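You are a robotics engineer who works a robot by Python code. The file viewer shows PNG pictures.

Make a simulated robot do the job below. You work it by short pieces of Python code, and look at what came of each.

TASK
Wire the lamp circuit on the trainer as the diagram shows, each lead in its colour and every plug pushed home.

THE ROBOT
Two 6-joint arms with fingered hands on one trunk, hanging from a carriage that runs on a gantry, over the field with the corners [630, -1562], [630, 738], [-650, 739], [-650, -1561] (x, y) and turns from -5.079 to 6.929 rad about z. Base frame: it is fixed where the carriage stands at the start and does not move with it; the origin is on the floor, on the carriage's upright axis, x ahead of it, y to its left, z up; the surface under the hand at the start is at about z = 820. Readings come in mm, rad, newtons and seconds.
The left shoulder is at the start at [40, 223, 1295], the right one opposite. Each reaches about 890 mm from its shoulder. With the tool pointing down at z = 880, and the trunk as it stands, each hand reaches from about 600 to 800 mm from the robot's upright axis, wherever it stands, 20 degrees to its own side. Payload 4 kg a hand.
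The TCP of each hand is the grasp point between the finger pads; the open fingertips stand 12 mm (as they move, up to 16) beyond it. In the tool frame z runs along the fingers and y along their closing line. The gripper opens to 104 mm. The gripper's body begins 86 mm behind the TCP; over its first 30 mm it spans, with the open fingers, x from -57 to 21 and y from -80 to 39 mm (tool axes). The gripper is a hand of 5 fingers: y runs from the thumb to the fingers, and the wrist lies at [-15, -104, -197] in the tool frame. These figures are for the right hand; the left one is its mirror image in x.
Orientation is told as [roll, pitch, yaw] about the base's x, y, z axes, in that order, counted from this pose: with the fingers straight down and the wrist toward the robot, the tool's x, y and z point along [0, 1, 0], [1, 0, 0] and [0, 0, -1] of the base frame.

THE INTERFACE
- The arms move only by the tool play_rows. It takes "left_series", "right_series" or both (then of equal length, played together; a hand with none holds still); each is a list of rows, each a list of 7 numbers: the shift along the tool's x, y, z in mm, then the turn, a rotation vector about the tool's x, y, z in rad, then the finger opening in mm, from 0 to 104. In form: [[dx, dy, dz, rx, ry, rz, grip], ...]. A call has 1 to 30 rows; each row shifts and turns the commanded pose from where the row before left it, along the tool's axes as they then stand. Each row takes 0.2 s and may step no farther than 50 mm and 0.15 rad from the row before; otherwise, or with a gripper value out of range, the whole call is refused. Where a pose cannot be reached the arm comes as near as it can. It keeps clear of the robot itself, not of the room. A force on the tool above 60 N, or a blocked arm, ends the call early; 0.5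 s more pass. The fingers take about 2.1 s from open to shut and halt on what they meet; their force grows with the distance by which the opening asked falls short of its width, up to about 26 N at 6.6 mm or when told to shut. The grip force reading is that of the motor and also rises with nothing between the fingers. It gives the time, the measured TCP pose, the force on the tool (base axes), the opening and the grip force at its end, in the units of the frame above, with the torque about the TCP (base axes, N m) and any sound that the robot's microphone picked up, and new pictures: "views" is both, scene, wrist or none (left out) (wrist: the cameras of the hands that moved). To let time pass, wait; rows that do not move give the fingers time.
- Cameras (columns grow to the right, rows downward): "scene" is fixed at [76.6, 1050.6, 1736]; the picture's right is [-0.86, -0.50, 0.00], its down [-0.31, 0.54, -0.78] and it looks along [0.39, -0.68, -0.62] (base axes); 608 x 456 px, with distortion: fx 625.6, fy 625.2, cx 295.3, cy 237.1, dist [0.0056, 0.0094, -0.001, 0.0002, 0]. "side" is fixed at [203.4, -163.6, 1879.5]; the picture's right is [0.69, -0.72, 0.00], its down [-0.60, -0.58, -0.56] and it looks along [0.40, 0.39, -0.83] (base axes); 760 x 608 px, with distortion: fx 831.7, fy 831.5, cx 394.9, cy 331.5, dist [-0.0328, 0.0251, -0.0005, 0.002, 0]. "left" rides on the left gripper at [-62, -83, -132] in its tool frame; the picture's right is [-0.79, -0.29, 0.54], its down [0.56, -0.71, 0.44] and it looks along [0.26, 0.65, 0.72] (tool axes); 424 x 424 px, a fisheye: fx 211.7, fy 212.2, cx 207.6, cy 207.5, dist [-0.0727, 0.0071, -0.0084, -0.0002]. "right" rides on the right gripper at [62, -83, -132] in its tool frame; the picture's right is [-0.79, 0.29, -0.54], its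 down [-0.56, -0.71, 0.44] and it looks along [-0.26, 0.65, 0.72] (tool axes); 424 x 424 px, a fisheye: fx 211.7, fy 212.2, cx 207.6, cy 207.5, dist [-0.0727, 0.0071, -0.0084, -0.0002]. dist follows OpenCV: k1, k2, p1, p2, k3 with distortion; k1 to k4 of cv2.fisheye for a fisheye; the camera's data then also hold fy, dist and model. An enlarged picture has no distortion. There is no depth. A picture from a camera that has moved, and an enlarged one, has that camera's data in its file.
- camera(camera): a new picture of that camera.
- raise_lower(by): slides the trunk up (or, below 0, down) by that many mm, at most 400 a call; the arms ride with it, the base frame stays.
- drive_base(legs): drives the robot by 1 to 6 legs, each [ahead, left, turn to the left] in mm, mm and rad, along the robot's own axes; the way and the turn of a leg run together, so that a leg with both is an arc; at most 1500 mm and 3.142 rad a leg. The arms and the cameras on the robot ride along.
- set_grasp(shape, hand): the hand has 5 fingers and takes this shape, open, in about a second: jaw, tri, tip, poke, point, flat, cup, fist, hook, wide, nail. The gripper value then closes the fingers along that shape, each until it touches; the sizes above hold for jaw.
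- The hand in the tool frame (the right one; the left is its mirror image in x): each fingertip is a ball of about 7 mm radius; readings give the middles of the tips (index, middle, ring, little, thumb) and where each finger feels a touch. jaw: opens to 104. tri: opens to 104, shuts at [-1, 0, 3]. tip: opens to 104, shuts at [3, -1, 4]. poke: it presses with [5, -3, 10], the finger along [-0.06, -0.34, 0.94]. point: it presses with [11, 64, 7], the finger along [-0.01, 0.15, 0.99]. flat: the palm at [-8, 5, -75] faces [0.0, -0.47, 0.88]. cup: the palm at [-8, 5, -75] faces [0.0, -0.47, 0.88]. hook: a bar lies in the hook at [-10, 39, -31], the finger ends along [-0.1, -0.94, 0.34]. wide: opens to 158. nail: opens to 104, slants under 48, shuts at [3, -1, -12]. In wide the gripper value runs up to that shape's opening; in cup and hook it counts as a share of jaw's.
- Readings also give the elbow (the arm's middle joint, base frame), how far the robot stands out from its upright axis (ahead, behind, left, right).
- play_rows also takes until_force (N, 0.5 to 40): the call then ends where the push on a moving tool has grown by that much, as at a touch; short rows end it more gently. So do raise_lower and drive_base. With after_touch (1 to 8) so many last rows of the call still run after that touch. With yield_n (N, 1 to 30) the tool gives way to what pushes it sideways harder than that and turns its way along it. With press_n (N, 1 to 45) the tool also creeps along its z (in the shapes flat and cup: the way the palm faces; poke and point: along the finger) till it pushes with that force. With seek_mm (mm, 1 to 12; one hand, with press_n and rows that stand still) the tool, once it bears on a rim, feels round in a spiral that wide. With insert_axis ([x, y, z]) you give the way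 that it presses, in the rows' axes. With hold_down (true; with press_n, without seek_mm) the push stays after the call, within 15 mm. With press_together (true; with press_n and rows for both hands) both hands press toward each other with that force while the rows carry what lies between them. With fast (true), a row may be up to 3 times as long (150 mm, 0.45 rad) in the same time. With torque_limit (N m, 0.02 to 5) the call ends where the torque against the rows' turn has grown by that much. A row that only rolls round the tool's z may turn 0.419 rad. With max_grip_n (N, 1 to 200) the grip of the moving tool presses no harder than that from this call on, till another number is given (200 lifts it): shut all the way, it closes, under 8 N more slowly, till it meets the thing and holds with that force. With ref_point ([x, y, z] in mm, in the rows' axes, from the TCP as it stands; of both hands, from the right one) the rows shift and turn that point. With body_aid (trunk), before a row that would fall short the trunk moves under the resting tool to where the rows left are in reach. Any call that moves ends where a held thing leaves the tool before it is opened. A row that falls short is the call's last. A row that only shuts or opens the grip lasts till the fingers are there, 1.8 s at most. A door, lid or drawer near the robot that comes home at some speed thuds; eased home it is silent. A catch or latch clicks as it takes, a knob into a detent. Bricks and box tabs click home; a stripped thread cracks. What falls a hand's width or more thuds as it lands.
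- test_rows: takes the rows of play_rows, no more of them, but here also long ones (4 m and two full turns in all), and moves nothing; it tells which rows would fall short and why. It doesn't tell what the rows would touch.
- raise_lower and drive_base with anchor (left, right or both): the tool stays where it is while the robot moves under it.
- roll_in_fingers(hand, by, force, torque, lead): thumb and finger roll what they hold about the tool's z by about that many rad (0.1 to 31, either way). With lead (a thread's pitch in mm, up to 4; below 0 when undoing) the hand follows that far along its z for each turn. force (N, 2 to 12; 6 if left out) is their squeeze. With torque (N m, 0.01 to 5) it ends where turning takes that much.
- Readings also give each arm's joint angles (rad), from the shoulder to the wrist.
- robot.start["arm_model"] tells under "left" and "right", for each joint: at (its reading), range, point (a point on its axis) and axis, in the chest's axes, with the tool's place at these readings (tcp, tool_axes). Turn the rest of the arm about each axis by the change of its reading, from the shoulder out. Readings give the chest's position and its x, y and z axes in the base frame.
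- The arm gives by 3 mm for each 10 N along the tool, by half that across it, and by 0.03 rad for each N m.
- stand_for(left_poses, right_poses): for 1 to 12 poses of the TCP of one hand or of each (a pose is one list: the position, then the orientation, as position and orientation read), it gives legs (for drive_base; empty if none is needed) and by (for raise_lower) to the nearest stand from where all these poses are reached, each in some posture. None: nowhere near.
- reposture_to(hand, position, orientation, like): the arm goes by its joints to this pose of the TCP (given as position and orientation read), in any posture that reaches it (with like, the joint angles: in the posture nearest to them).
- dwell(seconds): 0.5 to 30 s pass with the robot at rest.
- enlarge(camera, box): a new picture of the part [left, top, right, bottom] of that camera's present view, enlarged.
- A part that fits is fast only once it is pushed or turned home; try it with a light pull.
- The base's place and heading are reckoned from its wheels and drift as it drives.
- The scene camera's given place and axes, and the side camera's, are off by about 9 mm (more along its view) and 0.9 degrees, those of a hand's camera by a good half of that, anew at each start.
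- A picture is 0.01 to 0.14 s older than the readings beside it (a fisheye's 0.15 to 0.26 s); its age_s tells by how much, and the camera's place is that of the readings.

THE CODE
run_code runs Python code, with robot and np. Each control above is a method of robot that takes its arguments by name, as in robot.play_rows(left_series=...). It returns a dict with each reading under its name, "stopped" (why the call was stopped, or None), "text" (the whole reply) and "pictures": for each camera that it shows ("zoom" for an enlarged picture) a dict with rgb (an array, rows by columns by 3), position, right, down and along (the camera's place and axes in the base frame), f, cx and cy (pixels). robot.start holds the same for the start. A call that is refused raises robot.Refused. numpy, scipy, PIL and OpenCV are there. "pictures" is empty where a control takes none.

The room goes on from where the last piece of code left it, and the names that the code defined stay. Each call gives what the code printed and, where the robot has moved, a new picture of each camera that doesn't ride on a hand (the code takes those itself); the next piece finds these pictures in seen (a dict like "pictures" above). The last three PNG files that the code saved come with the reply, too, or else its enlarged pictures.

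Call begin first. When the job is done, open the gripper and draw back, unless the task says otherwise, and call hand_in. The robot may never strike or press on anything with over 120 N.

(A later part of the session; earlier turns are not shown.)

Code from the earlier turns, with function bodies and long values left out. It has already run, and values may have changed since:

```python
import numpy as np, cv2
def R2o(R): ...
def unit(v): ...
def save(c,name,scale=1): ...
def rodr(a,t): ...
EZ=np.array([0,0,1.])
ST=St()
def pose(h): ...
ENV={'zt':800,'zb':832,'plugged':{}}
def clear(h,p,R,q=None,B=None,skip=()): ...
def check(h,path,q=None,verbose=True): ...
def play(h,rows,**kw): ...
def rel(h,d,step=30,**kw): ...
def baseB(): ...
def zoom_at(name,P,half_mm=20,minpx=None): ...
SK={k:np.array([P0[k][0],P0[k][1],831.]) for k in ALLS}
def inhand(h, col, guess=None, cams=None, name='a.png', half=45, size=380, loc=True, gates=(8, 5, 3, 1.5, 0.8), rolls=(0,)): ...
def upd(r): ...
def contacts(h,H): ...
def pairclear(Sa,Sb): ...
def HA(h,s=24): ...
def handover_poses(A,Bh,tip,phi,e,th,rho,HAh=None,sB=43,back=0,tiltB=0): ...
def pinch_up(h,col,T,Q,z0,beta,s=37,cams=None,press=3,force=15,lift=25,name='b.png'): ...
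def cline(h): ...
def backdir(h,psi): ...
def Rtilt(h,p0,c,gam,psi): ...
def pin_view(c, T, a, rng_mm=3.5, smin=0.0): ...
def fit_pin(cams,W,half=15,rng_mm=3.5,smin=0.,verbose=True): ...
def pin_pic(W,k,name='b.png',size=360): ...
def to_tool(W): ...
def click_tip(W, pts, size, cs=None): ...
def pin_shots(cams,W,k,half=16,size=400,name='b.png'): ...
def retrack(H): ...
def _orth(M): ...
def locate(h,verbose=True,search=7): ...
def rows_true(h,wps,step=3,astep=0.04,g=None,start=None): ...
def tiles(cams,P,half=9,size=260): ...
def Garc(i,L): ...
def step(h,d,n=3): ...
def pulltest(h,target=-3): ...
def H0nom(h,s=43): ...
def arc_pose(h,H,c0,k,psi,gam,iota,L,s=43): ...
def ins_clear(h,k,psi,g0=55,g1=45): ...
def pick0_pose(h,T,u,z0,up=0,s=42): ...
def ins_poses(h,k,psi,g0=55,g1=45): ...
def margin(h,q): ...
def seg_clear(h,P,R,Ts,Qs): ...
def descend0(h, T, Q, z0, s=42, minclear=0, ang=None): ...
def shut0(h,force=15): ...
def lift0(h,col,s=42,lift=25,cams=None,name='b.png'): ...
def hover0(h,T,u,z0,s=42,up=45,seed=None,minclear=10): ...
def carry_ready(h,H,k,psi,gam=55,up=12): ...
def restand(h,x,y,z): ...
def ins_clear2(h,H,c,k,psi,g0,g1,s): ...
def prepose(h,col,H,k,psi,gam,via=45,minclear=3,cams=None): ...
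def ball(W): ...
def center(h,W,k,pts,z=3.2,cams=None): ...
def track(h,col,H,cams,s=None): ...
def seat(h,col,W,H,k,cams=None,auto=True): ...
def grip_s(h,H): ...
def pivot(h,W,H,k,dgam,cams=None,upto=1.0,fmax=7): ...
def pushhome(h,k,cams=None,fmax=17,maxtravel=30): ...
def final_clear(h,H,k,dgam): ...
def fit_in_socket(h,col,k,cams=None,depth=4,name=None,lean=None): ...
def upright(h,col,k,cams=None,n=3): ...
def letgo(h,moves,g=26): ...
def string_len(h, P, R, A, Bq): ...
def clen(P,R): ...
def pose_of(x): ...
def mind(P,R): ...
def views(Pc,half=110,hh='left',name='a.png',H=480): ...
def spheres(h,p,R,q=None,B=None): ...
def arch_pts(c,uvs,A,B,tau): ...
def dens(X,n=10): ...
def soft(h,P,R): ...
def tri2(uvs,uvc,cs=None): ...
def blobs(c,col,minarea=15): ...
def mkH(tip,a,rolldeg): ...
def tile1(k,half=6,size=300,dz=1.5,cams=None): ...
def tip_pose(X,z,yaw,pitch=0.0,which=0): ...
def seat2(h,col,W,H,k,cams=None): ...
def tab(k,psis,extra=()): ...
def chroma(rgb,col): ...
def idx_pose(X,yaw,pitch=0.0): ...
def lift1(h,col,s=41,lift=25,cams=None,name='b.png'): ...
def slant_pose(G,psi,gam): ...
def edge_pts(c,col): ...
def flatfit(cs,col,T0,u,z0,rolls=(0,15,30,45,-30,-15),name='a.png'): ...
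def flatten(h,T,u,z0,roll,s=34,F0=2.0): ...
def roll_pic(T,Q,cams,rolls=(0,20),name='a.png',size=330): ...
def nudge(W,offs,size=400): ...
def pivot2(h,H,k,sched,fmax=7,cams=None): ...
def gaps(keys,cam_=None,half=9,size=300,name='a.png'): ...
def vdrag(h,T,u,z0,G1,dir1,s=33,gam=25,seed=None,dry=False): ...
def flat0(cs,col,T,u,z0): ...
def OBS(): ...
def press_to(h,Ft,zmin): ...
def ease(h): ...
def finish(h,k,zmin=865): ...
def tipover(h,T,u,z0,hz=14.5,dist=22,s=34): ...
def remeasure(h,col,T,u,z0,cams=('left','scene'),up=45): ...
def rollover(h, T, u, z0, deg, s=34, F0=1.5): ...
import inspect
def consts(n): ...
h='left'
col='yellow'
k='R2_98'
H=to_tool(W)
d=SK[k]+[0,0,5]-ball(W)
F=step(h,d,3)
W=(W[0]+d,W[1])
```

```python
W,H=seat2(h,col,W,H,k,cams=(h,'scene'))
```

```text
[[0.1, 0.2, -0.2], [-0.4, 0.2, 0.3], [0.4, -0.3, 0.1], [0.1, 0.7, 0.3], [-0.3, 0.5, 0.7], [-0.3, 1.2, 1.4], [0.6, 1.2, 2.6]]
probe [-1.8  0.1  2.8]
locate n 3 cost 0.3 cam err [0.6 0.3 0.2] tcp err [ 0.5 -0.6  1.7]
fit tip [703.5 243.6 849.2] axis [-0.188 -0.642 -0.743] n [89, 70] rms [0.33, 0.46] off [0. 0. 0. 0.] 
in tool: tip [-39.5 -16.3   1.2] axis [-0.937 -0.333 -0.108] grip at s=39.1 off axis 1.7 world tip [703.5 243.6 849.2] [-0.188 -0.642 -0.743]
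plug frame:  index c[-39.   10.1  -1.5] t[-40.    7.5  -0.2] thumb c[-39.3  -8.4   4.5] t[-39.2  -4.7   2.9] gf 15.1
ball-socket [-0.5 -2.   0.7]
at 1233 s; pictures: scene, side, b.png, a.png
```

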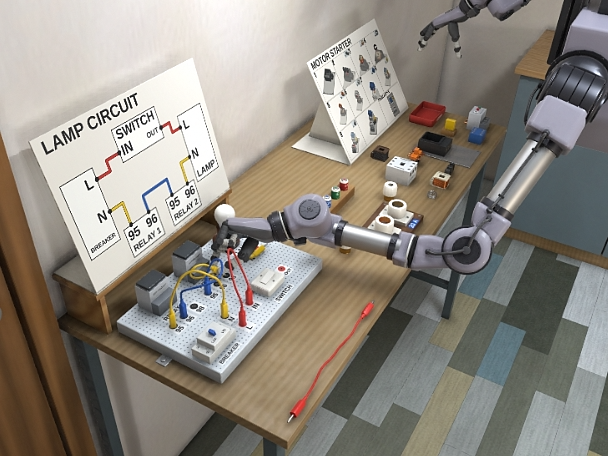

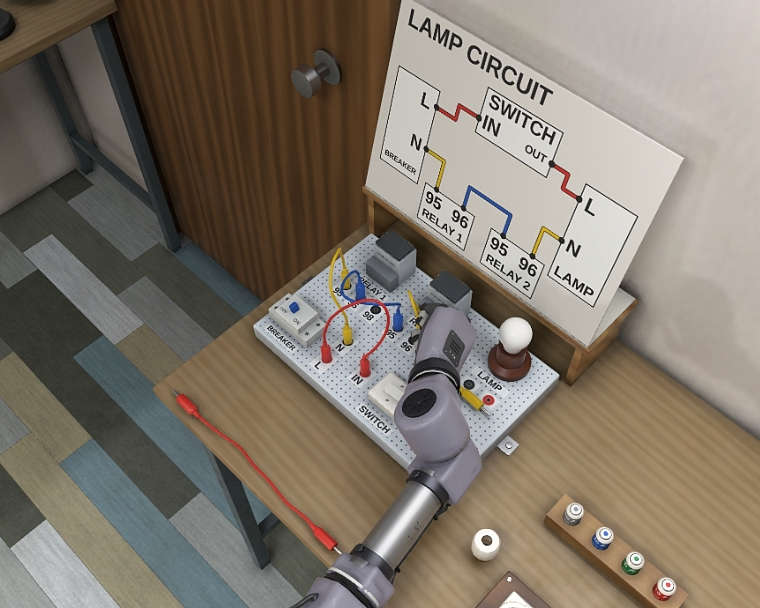

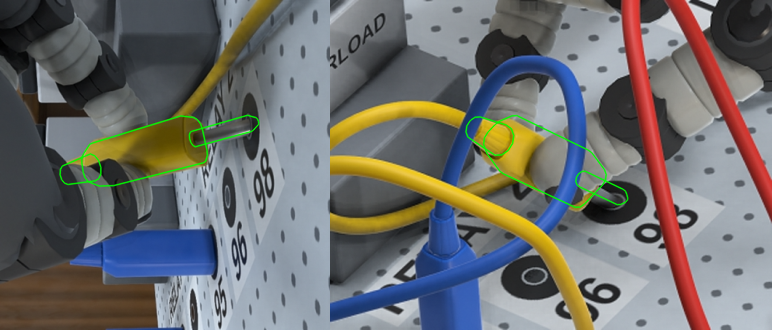

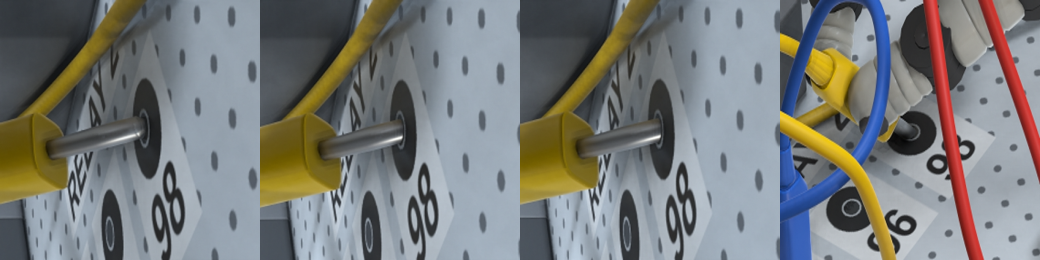

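```python
pivot2(h,H,k,[(55,-2),(62,-4),(69,-6)])
W,H=inhand(h,col,to_tool((W[0],W[1])) if False else H,name='b.png',cams=(h,'scene'),size=380,gates=(6,4,2.5,1.5,0.8),half=40); contacts(h,H); print(ball(W)-SK[k])
```

```text
start incl 51 L 36.3 s 39.1
check: fails 0 margin 0.77 jump 0.08 clear (6.4, 'relay2s', 'h1') q [ 0.16  0.62  1.33 -0.59 -0.58  0.26]
  incl 55 [0.81 2.43 3.74] 14.8 6.6
  incl 62 [1.06 2.29 4.17] 14.9 6.6
  incl 69 [-0.39 -1.36  4.39] 15.0 6.6
locate n 2 cost 1.4 cam err [ 0.5 -0.2 -0.6] tcp err [0.7 0.7 0. ]
fit tip [704.5 245.5 846.4] axis [-0.071 -0.278 -0.958] n [92, 86] rms [0.35, 0.32] off [-0.2 -0.1  0.1  0.3] 
in tool: tip [-37.  -15.1  13.5] axis [-0.923 -0.312  0.226] grip at s=38.1 off axis 2.0 world tip [704.5 245.5 846.4] [-0.071 -0.278 -0.958]
plug frame:  index c[-37.3  10.8  -0.4] t[-37.8   8.1   0.3] thumb c[-39.   -8.7   3.8] t[-38.1  -3.6   2. ] gf 15.0
[ 0.22  -0.774 -1.636]
at 1236 s; pictures: scene, side, b.png
```

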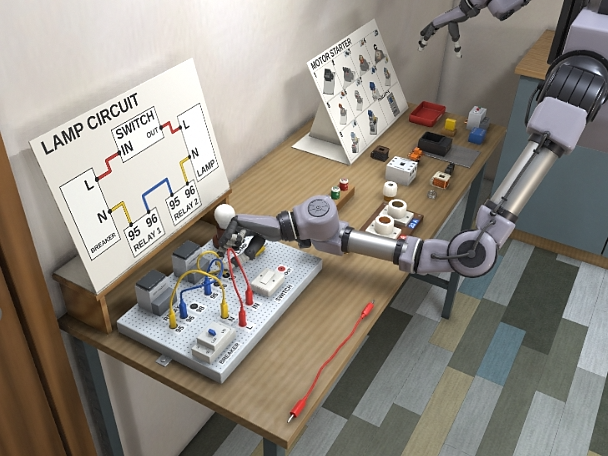

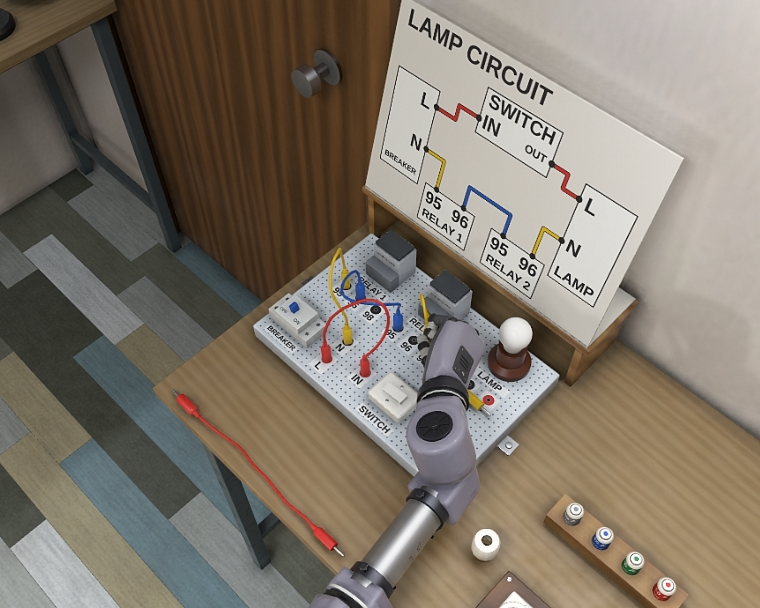

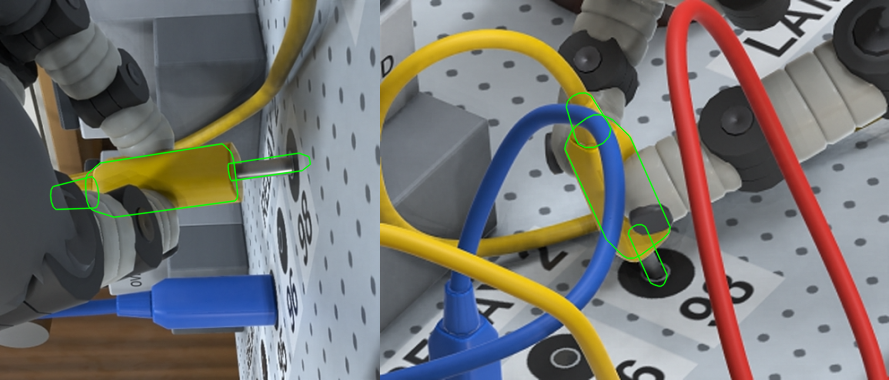

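```python
def pivot3(h,H,k,sched,fmax=7,resume=True):
    pt,Rt=ST.true; s=grip_s(h,H); Gt=H[0]-s*H[1][:,0]; G0=pt+Rt@Gt; v=G0-SK[k]; L=np.linalg.norm(v); i0=np.degrees(np.arcsin(v[2]/L)); bk=-unit([v[0],v[1],0])
    ax=unit(np.cross(bk,EZ)); print('start incl %.0f L %.1f s %.1f'%(i0,L,s)); cur=(pt,Rt); extra=0; dd=lambda i:np.interp(i,[50,63,71,77,83,90,100],[0.4,1.4,2.0,2.7,3.7,5.0,5.0]); d0=dd(i0)+0.3 if resume else min(dd(i0)-0.7,0.7); plan=[]
    for inc,dg in sched:
        i=np.radians(inc); R=rodr(ax,np.radians(dg))@Rt; plan.append((SK[k]+(L-dd(inc)+d0)*(-np.cos(i)*bk+np.sin(i)*EZ)-R@Gt,R))
    c=check(h,plan); assert c[0]==0 and c[3][0]>3
    for inc,dg in sched:
        if inc<i0+1: continue
        i=np.radians(inc); dl=dd(inc)-d0+extra; R=rodr(ax,np.radians(dg))@Rt; P=SK[k]+(L-dl)*(-np.cos(i)*bk+np.sin(i)*EZ)-R@Gt
        rows,_=rows_true(h,[(P,R)],step=1.8,astep=0.03,start=cur); play(h,rows+[[0,0,0,0,0,0,0]]*3); cur=(P,R); F=np.array(ST.r[h+'_mean force'])
        print('  incl %.0f'%inc,F,ST.r[h+'_finger_force'],ST.r[h+'_grip_width'])
        if F[2]>4: extra-=0.7
        if F[2]<1.5: extra+=0.7
        if np.linalg.norm(F)>fmax: print('force high'); break
pivot3(h,H,k,[(79,0),(85,2),(90,4)])
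T,Q=fit_in_socket(h,col,k,cams=(h,'scene'),depth=6,name='b.png')[:2]; H=to_tool((T,Q)); W=(T,Q); contacts(h,H); print(H)
```

```text
start incl 74 L 34.4 s 38.1
check: fails 0 margin 0.76 jump 0.08 clear (10.2, 'board', 'h28') q [ 0.15  0.61  1.41 -0.46 -0.64  0.18]
  incl 79 [-0.03 -0.44  3.53] 15.2 6.5
  incl 85 [0.5  1.09 4.2 ] 15.2 7.7
  incl 90 [0.61 1.18 2.8 ] 14.7 7.7
  in socket: depth 5.4 lean deg [2.5 3.1] score 93
plug frame:  index c[-39.2  10.9  -0.8] t[-39.3   6.8   0.5] thumb c[-40.1  -9.3   5.5] t[-38.9  -4.1   3.4] gf 14.7
(array([-33.091, -13.666,  25.224]), array([[-0.811, -0.434, -0.392],
       [-0.303,  0.885, -0.354],
       [ 0.501, -0.168, -0.849]]))
at 1240 s; pictures: scene, side, b.png
```

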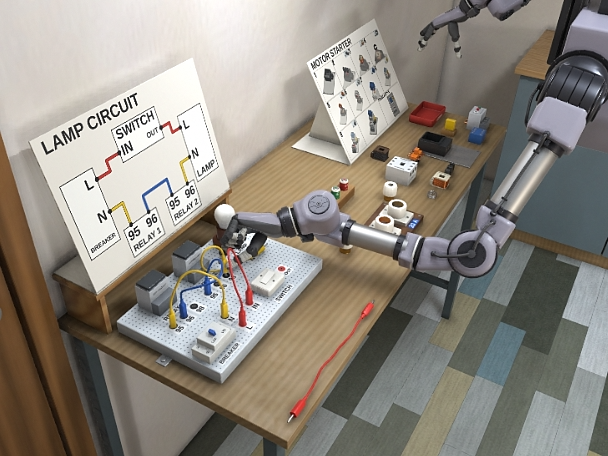

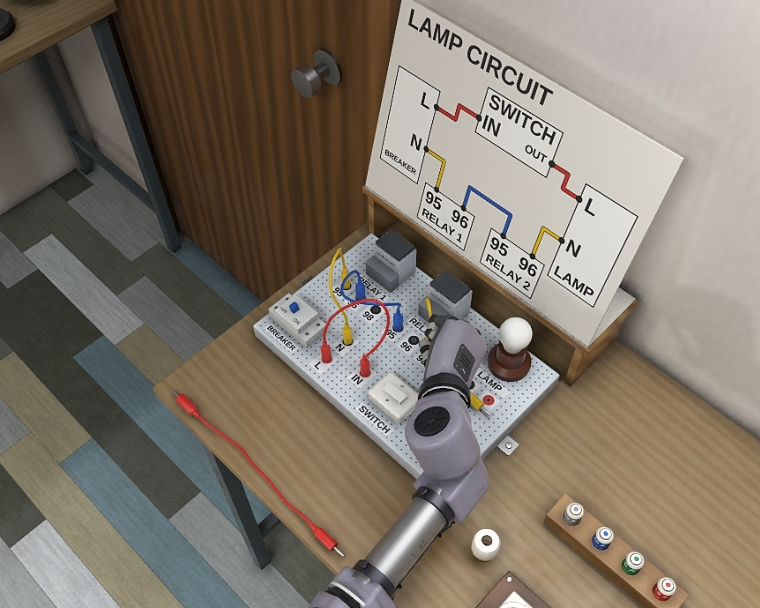

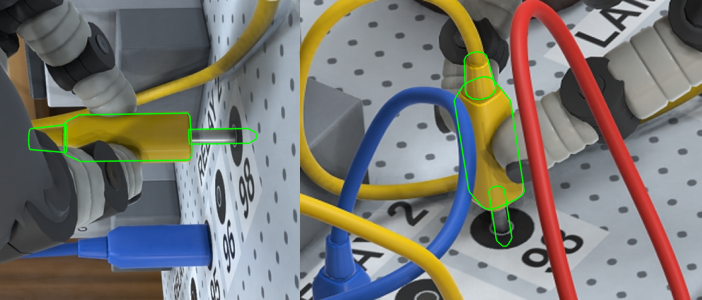

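```python
for dg in (-2,0,3): print(dg,final_clear(h,H,'R2_96',dg)[2],final_clear(h,H,'R2_98',dg)[2])
for i in range(5):
    F=step(h,[0,0,2.2],2); print(np.round(F,1),ST.r[h+'_grip_width'],ST.r[h+'_finger_force'])
W,H=inhand(h,col,H,name='b.png',cams=(h,'scene'),size=380,gates=(6,4,2.5,1.5,0.8),half=40); contacts(h,H); print(ball(W)-SK[k])
```

```text
-2 [(8.3, 'relay2s', 'h2'), (12.9, 'board', 'h28'), (18.7, 'plugR2_95', 'h7')] [(2.2, 'board', 'h28'), (18.2, 'switch', 'h10'), (18.7, 'lamp', 'h6')]
0 [(8.2, 'board', 'h28'), (8.2, 'relay2s', 'h2'), (18.7, 'plugR2_95', 'h7')] [(8.1, 'board', 'h28'), (18.1, 'lamp', 'h6'), (19.6, 'switch', 'h10')]
3 [(1.0, 'board', 'h28'), (8.2, 'relay2s', 'h2'), (18.6, 'switch', 'h10')] [(12.8, 'board', 'h0'), (17.2, 'lamp', 'h6'), (21.3, 'lamp', 'h6')]
[0.8 1.  1.7] 7.7 14.7
[-0.   0.9 -0.8] 7.9 15.1
[0.  1.  0.9] 7.9 14.8
[0.  0.3 0. ] 7.0 15.1
[ 0.2 -0.7 -0.1] 6.8 14.4
locate n 3 cost 1.6 cam err [1.5 0.4 0.9] tcp err [-0.5 -0.7  0.6]
fit tip [703.4 238.2 854. ] axis [-0.05  -0.258 -0.965] n [94, 72] rms [0.26, 0.51] off [-0.1 -0.1  0.   0.2] 
in tool: tip [-36.9 -14.1  18.1] axis [-0.903 -0.287  0.319] grip at s=38.1 off axis 2.4 world tip [703.4 238.2 854. ] [-0.05  -0.258 -0.965]
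plug frame:  index c[-38.3  10.1  -3.6] t[-38.4   6.6  -2. ] thumb c[-37.9  -7.2   7.2] t[-38.9  -3.    5.3] gf 14.4
[-0.887 -8.201  6.005]
at 1243 s; pictures: scene, side, b.png
```

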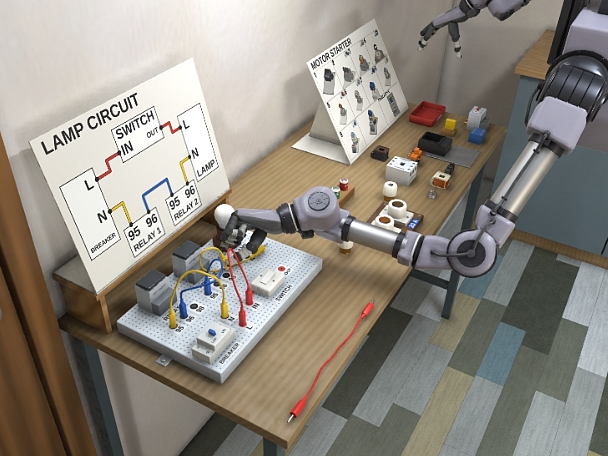

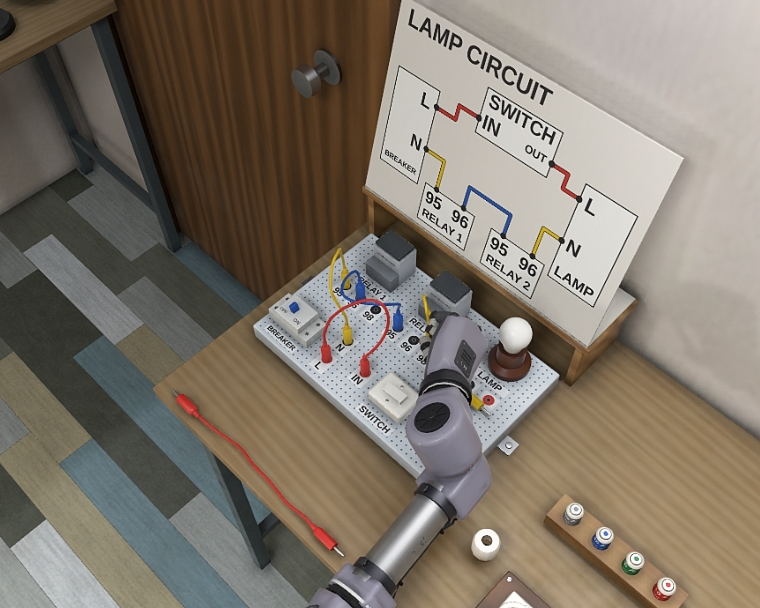

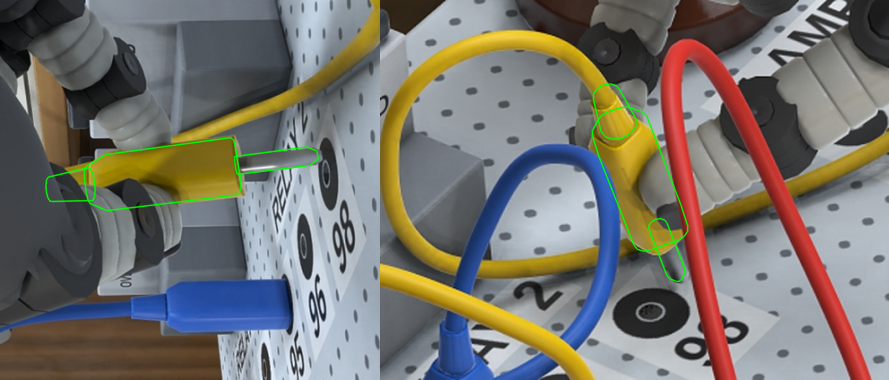

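```python
k='R2_96'
d=SK[k]+[0,0,6]-ball(W); p,R=pose(h); print(d,clear(h,p+d,R)[:4],soft(h,p+d,R))
rel(h,[0,0,2],step=2); rel(h,d*[1,1,0],step=4); F=step(h,[0,0,-2+d[2]],3); print(F)
W,H=inhand(h,col,H,name='a.png',cams=(h,'scene'),size=380,gates=(3,2,1.2,0.8),half=40); contacts(h,H); print(ball(W)-SK[k])
pin_shots((h,'scene'),W,k,half=12)
```

```text
[ 0.877 40.421  0.037] [(8.3, 'plugR2_95', 'h7'), (15.2, 'relay2s', 'h1'), (17.8, 'relay2', 'h3'), (30.6, 'board', 'h28')] (23.3, 'r1', 'h19')
[-0.15 -0.25 -0.12]
locate n 3 cost 1.1 cam err [0.5 0.8 0.2] tcp err [-1.9  0.4  2. ]
fit tip [700.7 277.7 856.8] axis [-0.116 -0.331 -0.936] n [101, 53] rms [0.25, 0.42] off [ 0.  0. -0.  0.] 
in tool: tip [-36.5 -15.5  15.1] axis [-0.913 -0.335  0.232] grip at s=38.0 off axis 2.6 world tip [700.7 277.7 856.8] [-0.116 -0.331 -0.936]
plug frame:  index c[-37.9  10.1  -3. ] t[-37.4   6.5  -1.1] thumb c[-38.1  -8.3   7.8] t[-38.2  -3.7   6.1] gf 15.0
[-3.452 -0.762  8.619]
at 1247 s; pictures: scene, side, a.png, b.png
```

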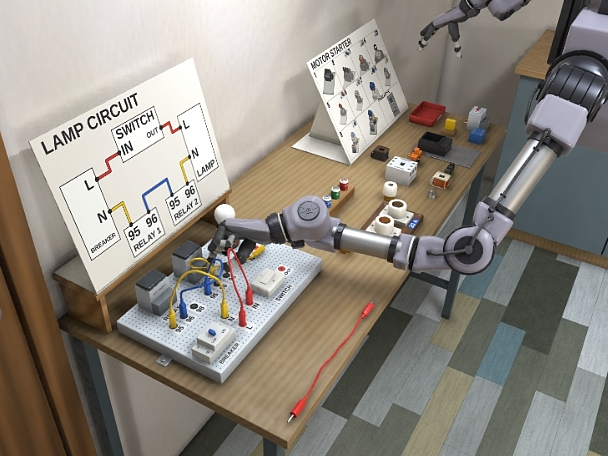

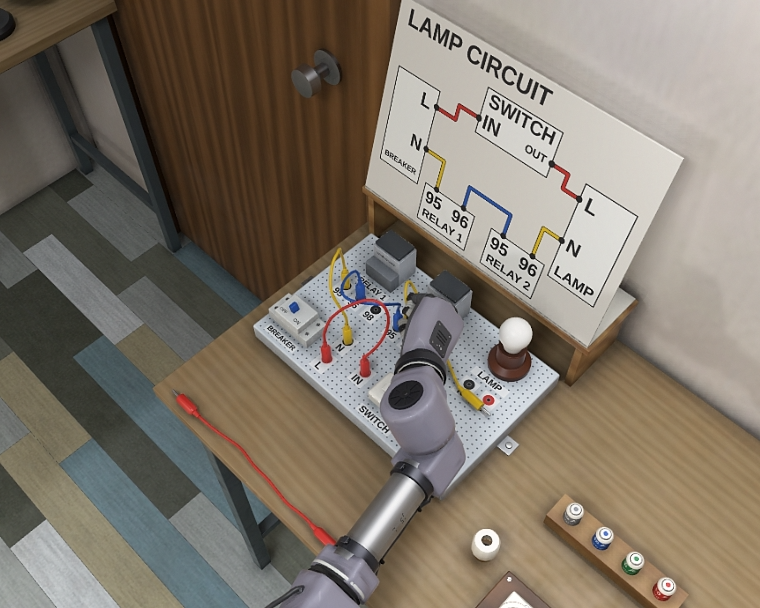

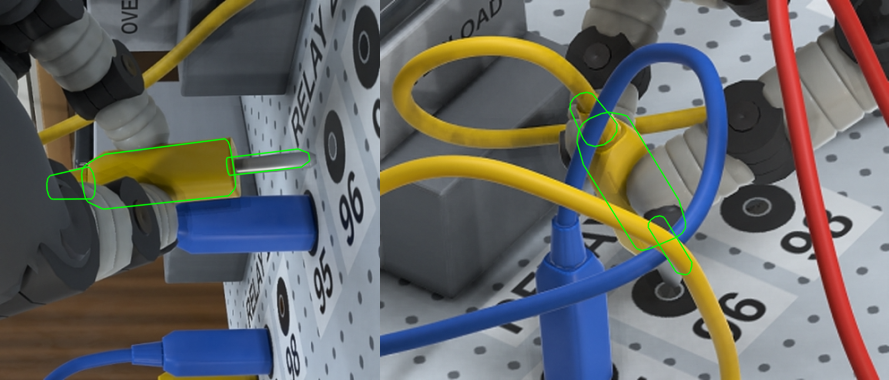

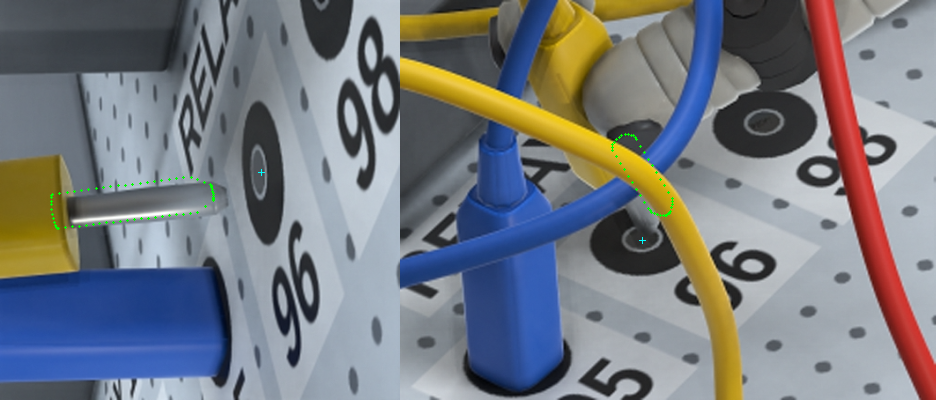

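```python
W0=W; W1=nudge(W,[(13,6),(-15,22)]); W=(W1[0],W0[1]); 
# keep the grip point from the fingertips
f=np.array(ST.r[h+'_fingertips']); pt,Rt=ST.true; G=pt+Rt@((f[0]+f[4])/2); a=unit(W[0]-G); print('axis from tips',np.round(a,3),np.linalg.norm(W[0]-G),np.round(W0[1][:,0],3),np.round(W1[1][:,0],3))
W=W1; print(ball(W)-SK[k])
d=SK[k]+[0,0,4]-ball(W); F=step(h,d,3); print(d,F)
W=(W[0]+d,W[1]); locate(h); H=to_tool(W); pin_shots((h,'scene'),W,k,half=10)
```

```text
tip moved [ 1.   2.9 -2.4]
axis from tips [-0.063 -0.187 -0.98 ] 39.670463093082454 [-0.116 -0.331 -0.936] [-0.088 -0.251 -0.964]
[-2.506  2.026  6.258]
[ 2.506 -2.026 -2.258] [-0.44 -0.19 -0.13]
locate n 3 cost 1.6 cam err [-0. -1. -1.] tcp err [0.3 0.5 0.3]
at 1248 s; pictures: scene, side, b.png
```

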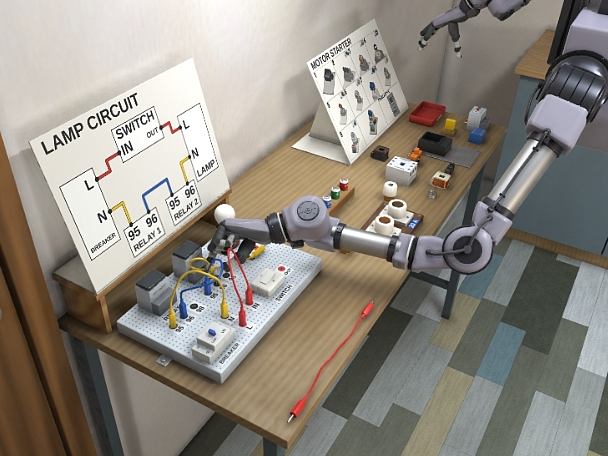

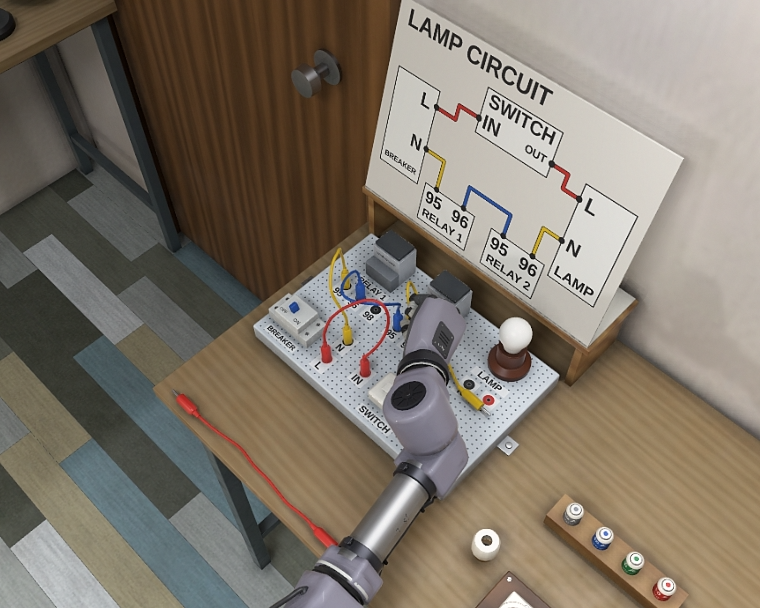

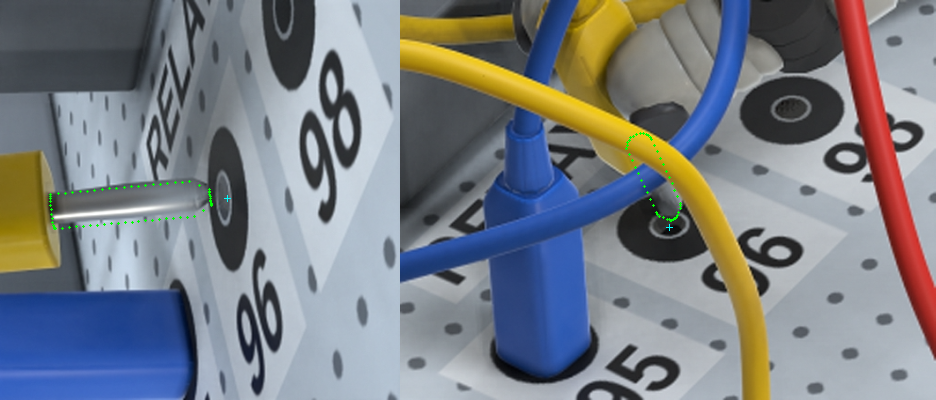

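```python
a=W[1][:,0]; bk=unit(a*[1,1,0]); lat=np.cross(EZ,bk)
F=step(h,[-0.2,0,-2.2]); log=[np.round(F,1).tolist()]; tr=0; mv=np.array([-0.2,0,-2.2])
while F[2]<1.6 and tr<8:
    d=unit(a-1.6*EZ)*0.8+lat*np.clip(0.6*(F@lat),-.5,.5)*(abs(F@lat)>0.45); F=step(h,d); mv+=d; tr+=1; log.append(np.round(F,1).tolist())
print(log,mv); pics=tile1(k,8,300,2,cams=(h,'scene'))
F=step(h,1.2*bk); mv+=1.2*bk; print('probe',np.round([F@bk,F@lat,F[2]],1)); save(np.hstack(pics),'a.png'); locate(h)
```

```text
[[0.1, 0.2, -0.0], [0.3, -0.2, -0.0], [0.3, -0.3, 0.0], [-0.1, 0.1, -0.2], [0.2, 0.6, 0.0], [-0.1, -0.1, 0.1], [0.0, -0.5, 2.4]] [-0.365 -0.468 -6.974]
probe [ 0.1 -0.6  3. ]
locate n 3 cost 0.7 cam err [0.5 0.6 0.3] tcp err [-0.1  0.5 -0.6]
at 1256 s; pictures: scene, side, a.png
```

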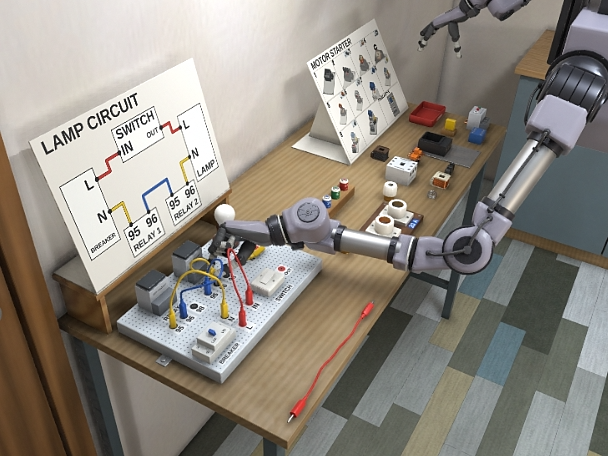

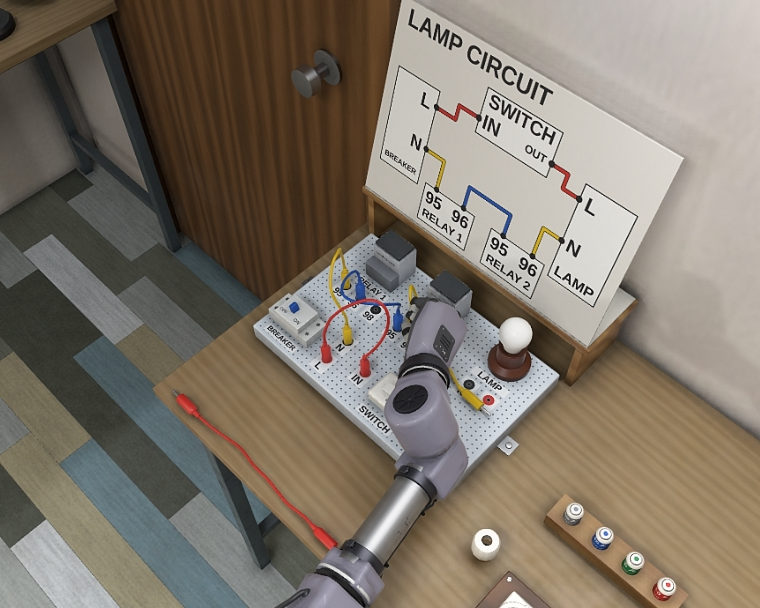

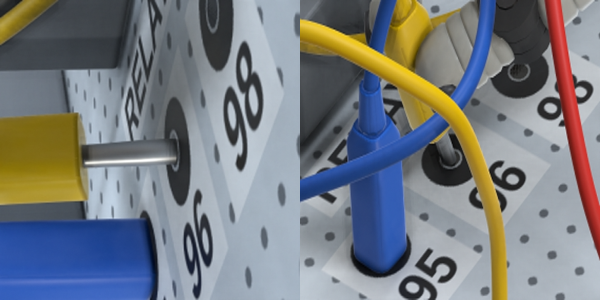

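```python
ax_=unit([-0.903,-0.287,0.319]); H=mkH([-36.9,-14.1,18.1],ax_,0)
pivot3(h,H,k,[(80,0),(85,0),(90,0)])
T,Q=fit_in_socket(h,col,k,cams=(h,'scene'),depth=6,name='b.png')[:2]; H2=to_tool((T,Q)); contacts(h,H2)
f=np.array(ST.r[h+'_fingertips']); pt,Rt=ST.true; print(pt+Rt@np.array([-1.5,-2.2,5.6])-SK[k])
```

```text
start incl 77 L 35.0 s 38.9
check: fails 0 margin 0.81 jump 0.01 clear (11.0, 'relay2s', 'h1') q [ 0.18  0.66  1.32 -0.41 -0.58  0.18]
  incl 80 [0.19 0.86 2.88] 15.3 6.2
  incl 85 [0.57 1.1  3.2 ] 14.5 6.2
  incl 90 [1.04 0.85 2.58] 14.4 6.2
  in socket: depth 5.0 lean deg [1.6 2.6] score 148
plug frame:  index c[-38.5  10.7   0.7] t[-38.2   7.8   2.3] thumb c[-39.2  -8.2   5.3] t[-39.5  -4.9   4.6] gf 14.4
[ 1.197  0.697 33.775]
at 1259 s; pictures: scene, side, b.png
```

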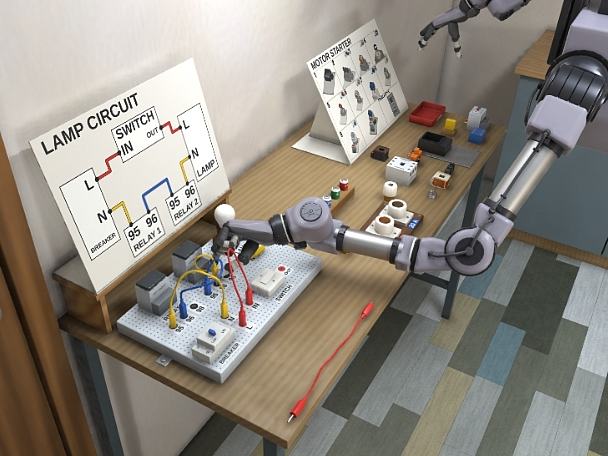

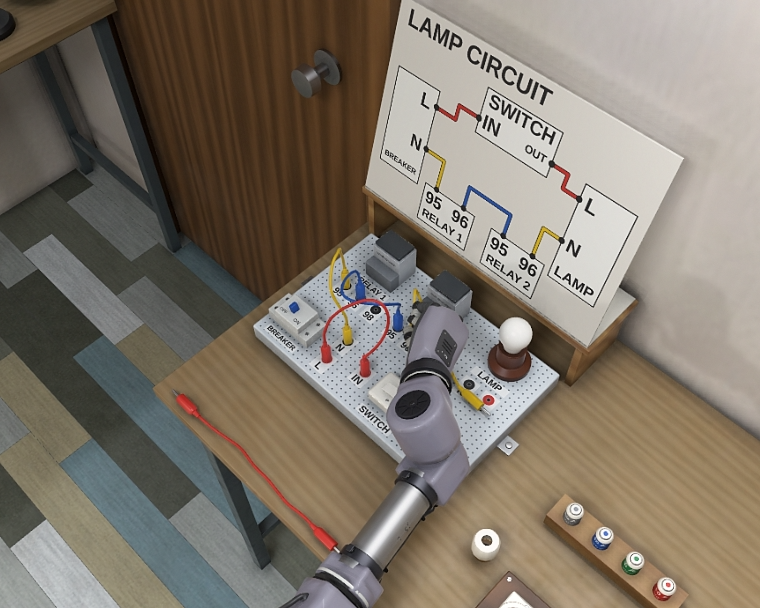

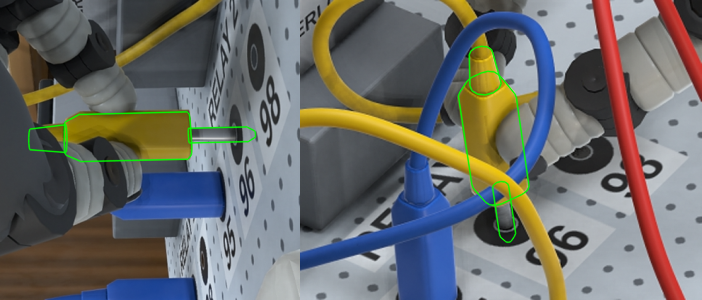

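```python
print(step(h,[-0.5,-1.2,-0.6])); p,R=pose(h); print(p,clear(h,p+[0,0,-18],R)[:3])
pushhome(h,k,cams=(h,'scene'),maxtravel=22)
```

```text
[1.34 0.99 2.77]
[705.8 275.4 887.3] [(2.9, 'board', 'h28'), (6.2, 'relay2s', 'h3'), (17.3, 'switch', 'h11')]
heard snap
snap True travel 16.5 [[-0.6, -0.4, 8.3], [-1.7, 0.1, 10.8], [-2.3, -1.4, 13.2], [-0.2, 0.3, 10.4], [-0.2, 0.3, 11.7], [-0.5, -0.1, 10.8]] gf 14.7
after [-0.81 -0.69  9.82]
at 1270 s; pictures: scene, side, a.png
```

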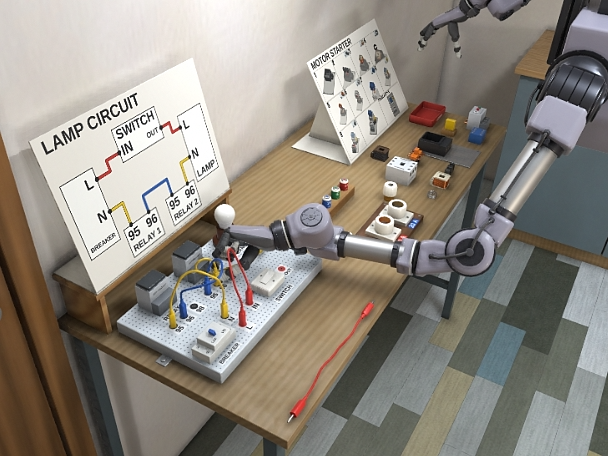

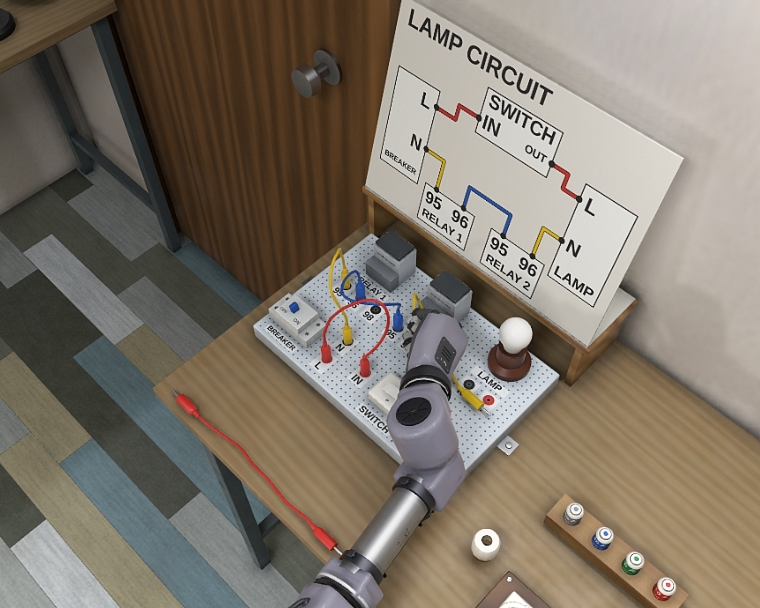

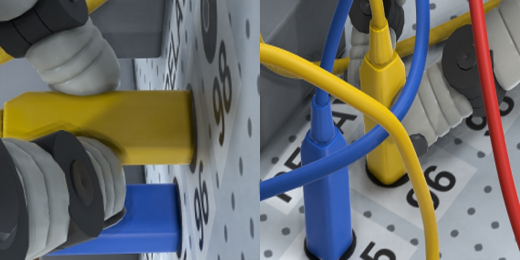

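```python
p,R=pose(h); print(p,clear(h,p,R)[:3])
finish(h,k,zmin=p[2]-2.5); p,R=pose(h); print(p)
```

```text
[705.  275.  873.1] [(5.8, 'board', 'h28'), (7.9, 'relay2s', 'h2'), (18.8, 'switch', 'h10')]
pressed [-1.7 -1.2 13.1] z 872.7
pull [ 1.82  0.88 -3.07]
pressed [-1.2  1.6 13.7] z 872.7
[704.5 275.  874.7]
at 1288 s; pictures: scene, side, b.png
```

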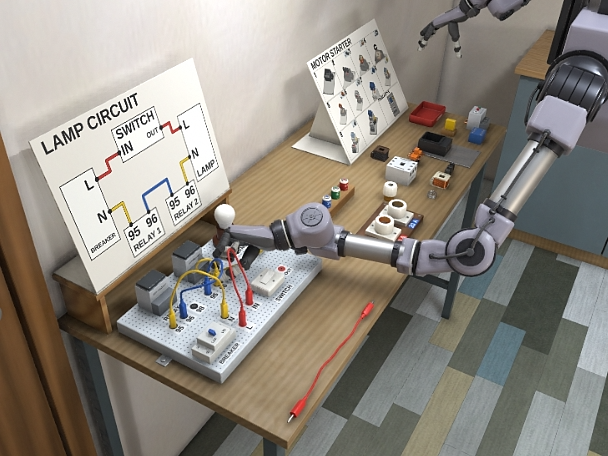

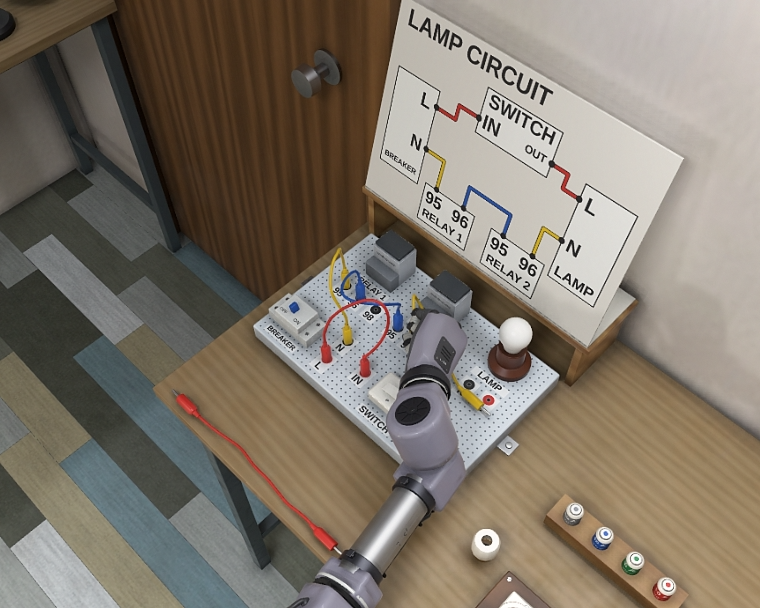

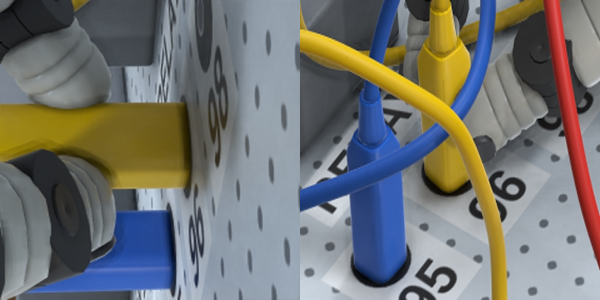

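```python
p,R=pose(h); print(np.round(R,2))
ST.grip[h],g0=20,ST.grip[h]
moves=[[-1,-8,5],[-3,-22,15],[-8,-40,32]]
for m in moves: print(clear(h,p+np.array(m,float),R)[:3])
ST.grip[h]=g0
r=letgo(h,moves,g=20); ENV['plugged']['R2_96']=SK['R2_96']; print(ENV['plugged']['R2_95'])
views(SK['R2_98']+np.array([0,-30,20]),120)
```

```text
[[-0.17  0.96  0.21]
 [ 0.59 -0.07  0.8 ]
 [ 0.79  0.26 -0.56]]
[(7.5, 'relay2s', 'h1'), (13.8, 'board', 'h28'), (19.9, 'switch', 'h10')]
[(17.1, 'relay2s', 'h1'), (23.8, 'board', 'h28'), (25.2, 'lamp', 'h6')]
[(25.1, 'lamp', 'h6'), (28.3, 'lamp', 'h5'), (34.3, 'lamp', 'h4')]
check: fails 0 margin 0.79 jump 0.03 clear (6.2, 'relay2s', 'h2') q [ 0.11  0.64  1.52 -0.4  -0.73  0.16]
out [0.0, -0.1, 0.4]
[704.395 311.129 850.048]
at 1292 s; pictures: scene, side, a.png
```

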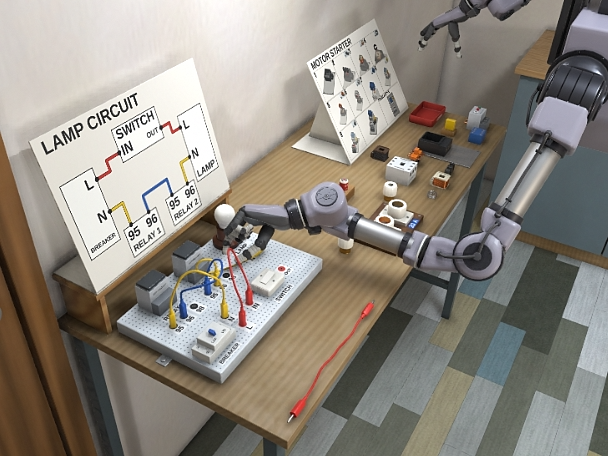

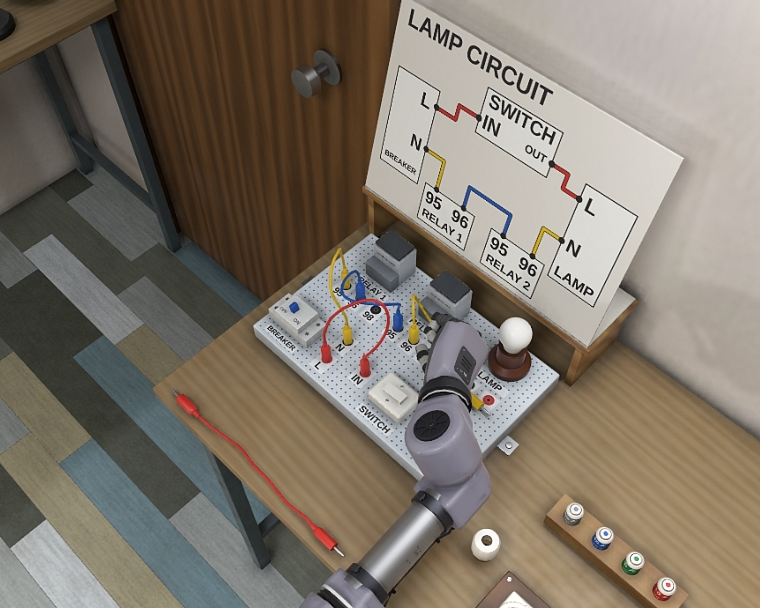

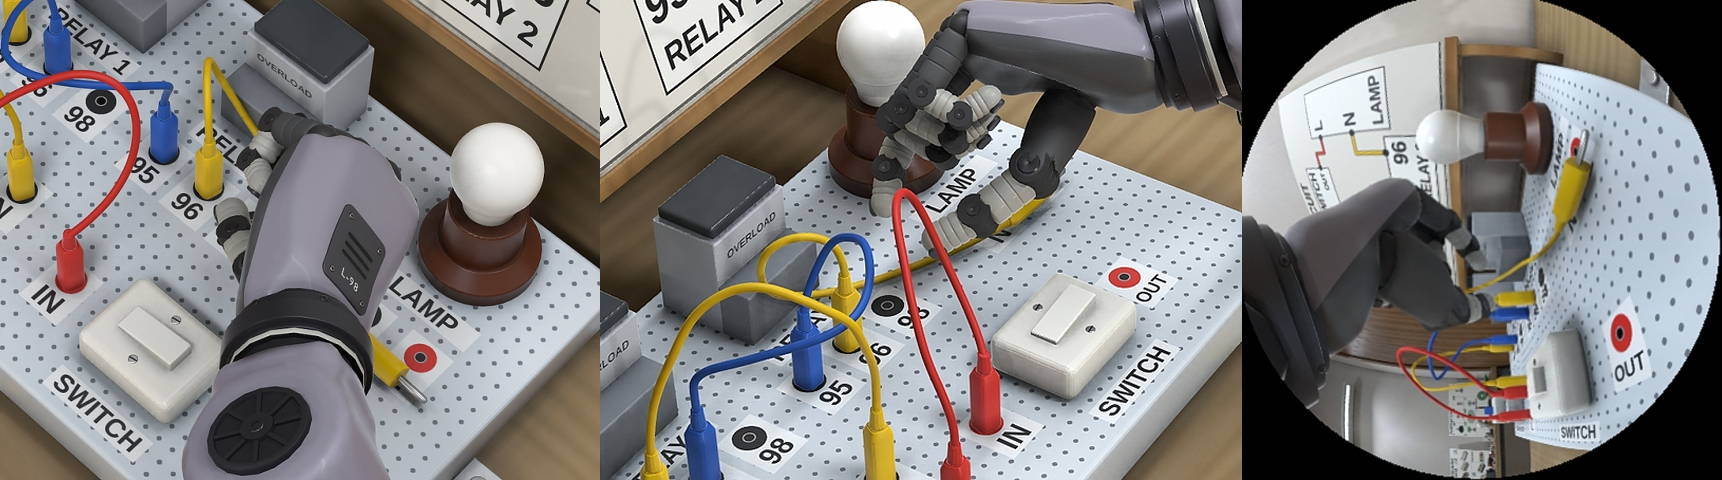

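```python
locate(h); gaps(['R1_95','R1_96','R2_95','R2_96','BN','IN'],half=12,name='b.png')
rel(h,[-15,-10,60],step=12); rel(h,[-20,-10,50],step=15)
sdc=zoom_at('side',np.array([700,170,860.]),100); scc=zoom_at('scene',np.array([700,170,860.]),100)
views(np.array([700,170,860.]),110)
print(pose(h)[0],R2o(pose(h)[1]),baseB())
```

```text
locate n 3 cost 3.4 cam err [ 1.2 -0.3 -1.7] tcp err [ 0.5  0.9 -1.1]
[ 660.   215.8 1014.4] [ 0.954 -0.267 -0.068] (149.9, -397.3, np.float64(0.003599984448120931), 1220.4)
at 1294 s; pictures: scene, side, b.png, a.png
```

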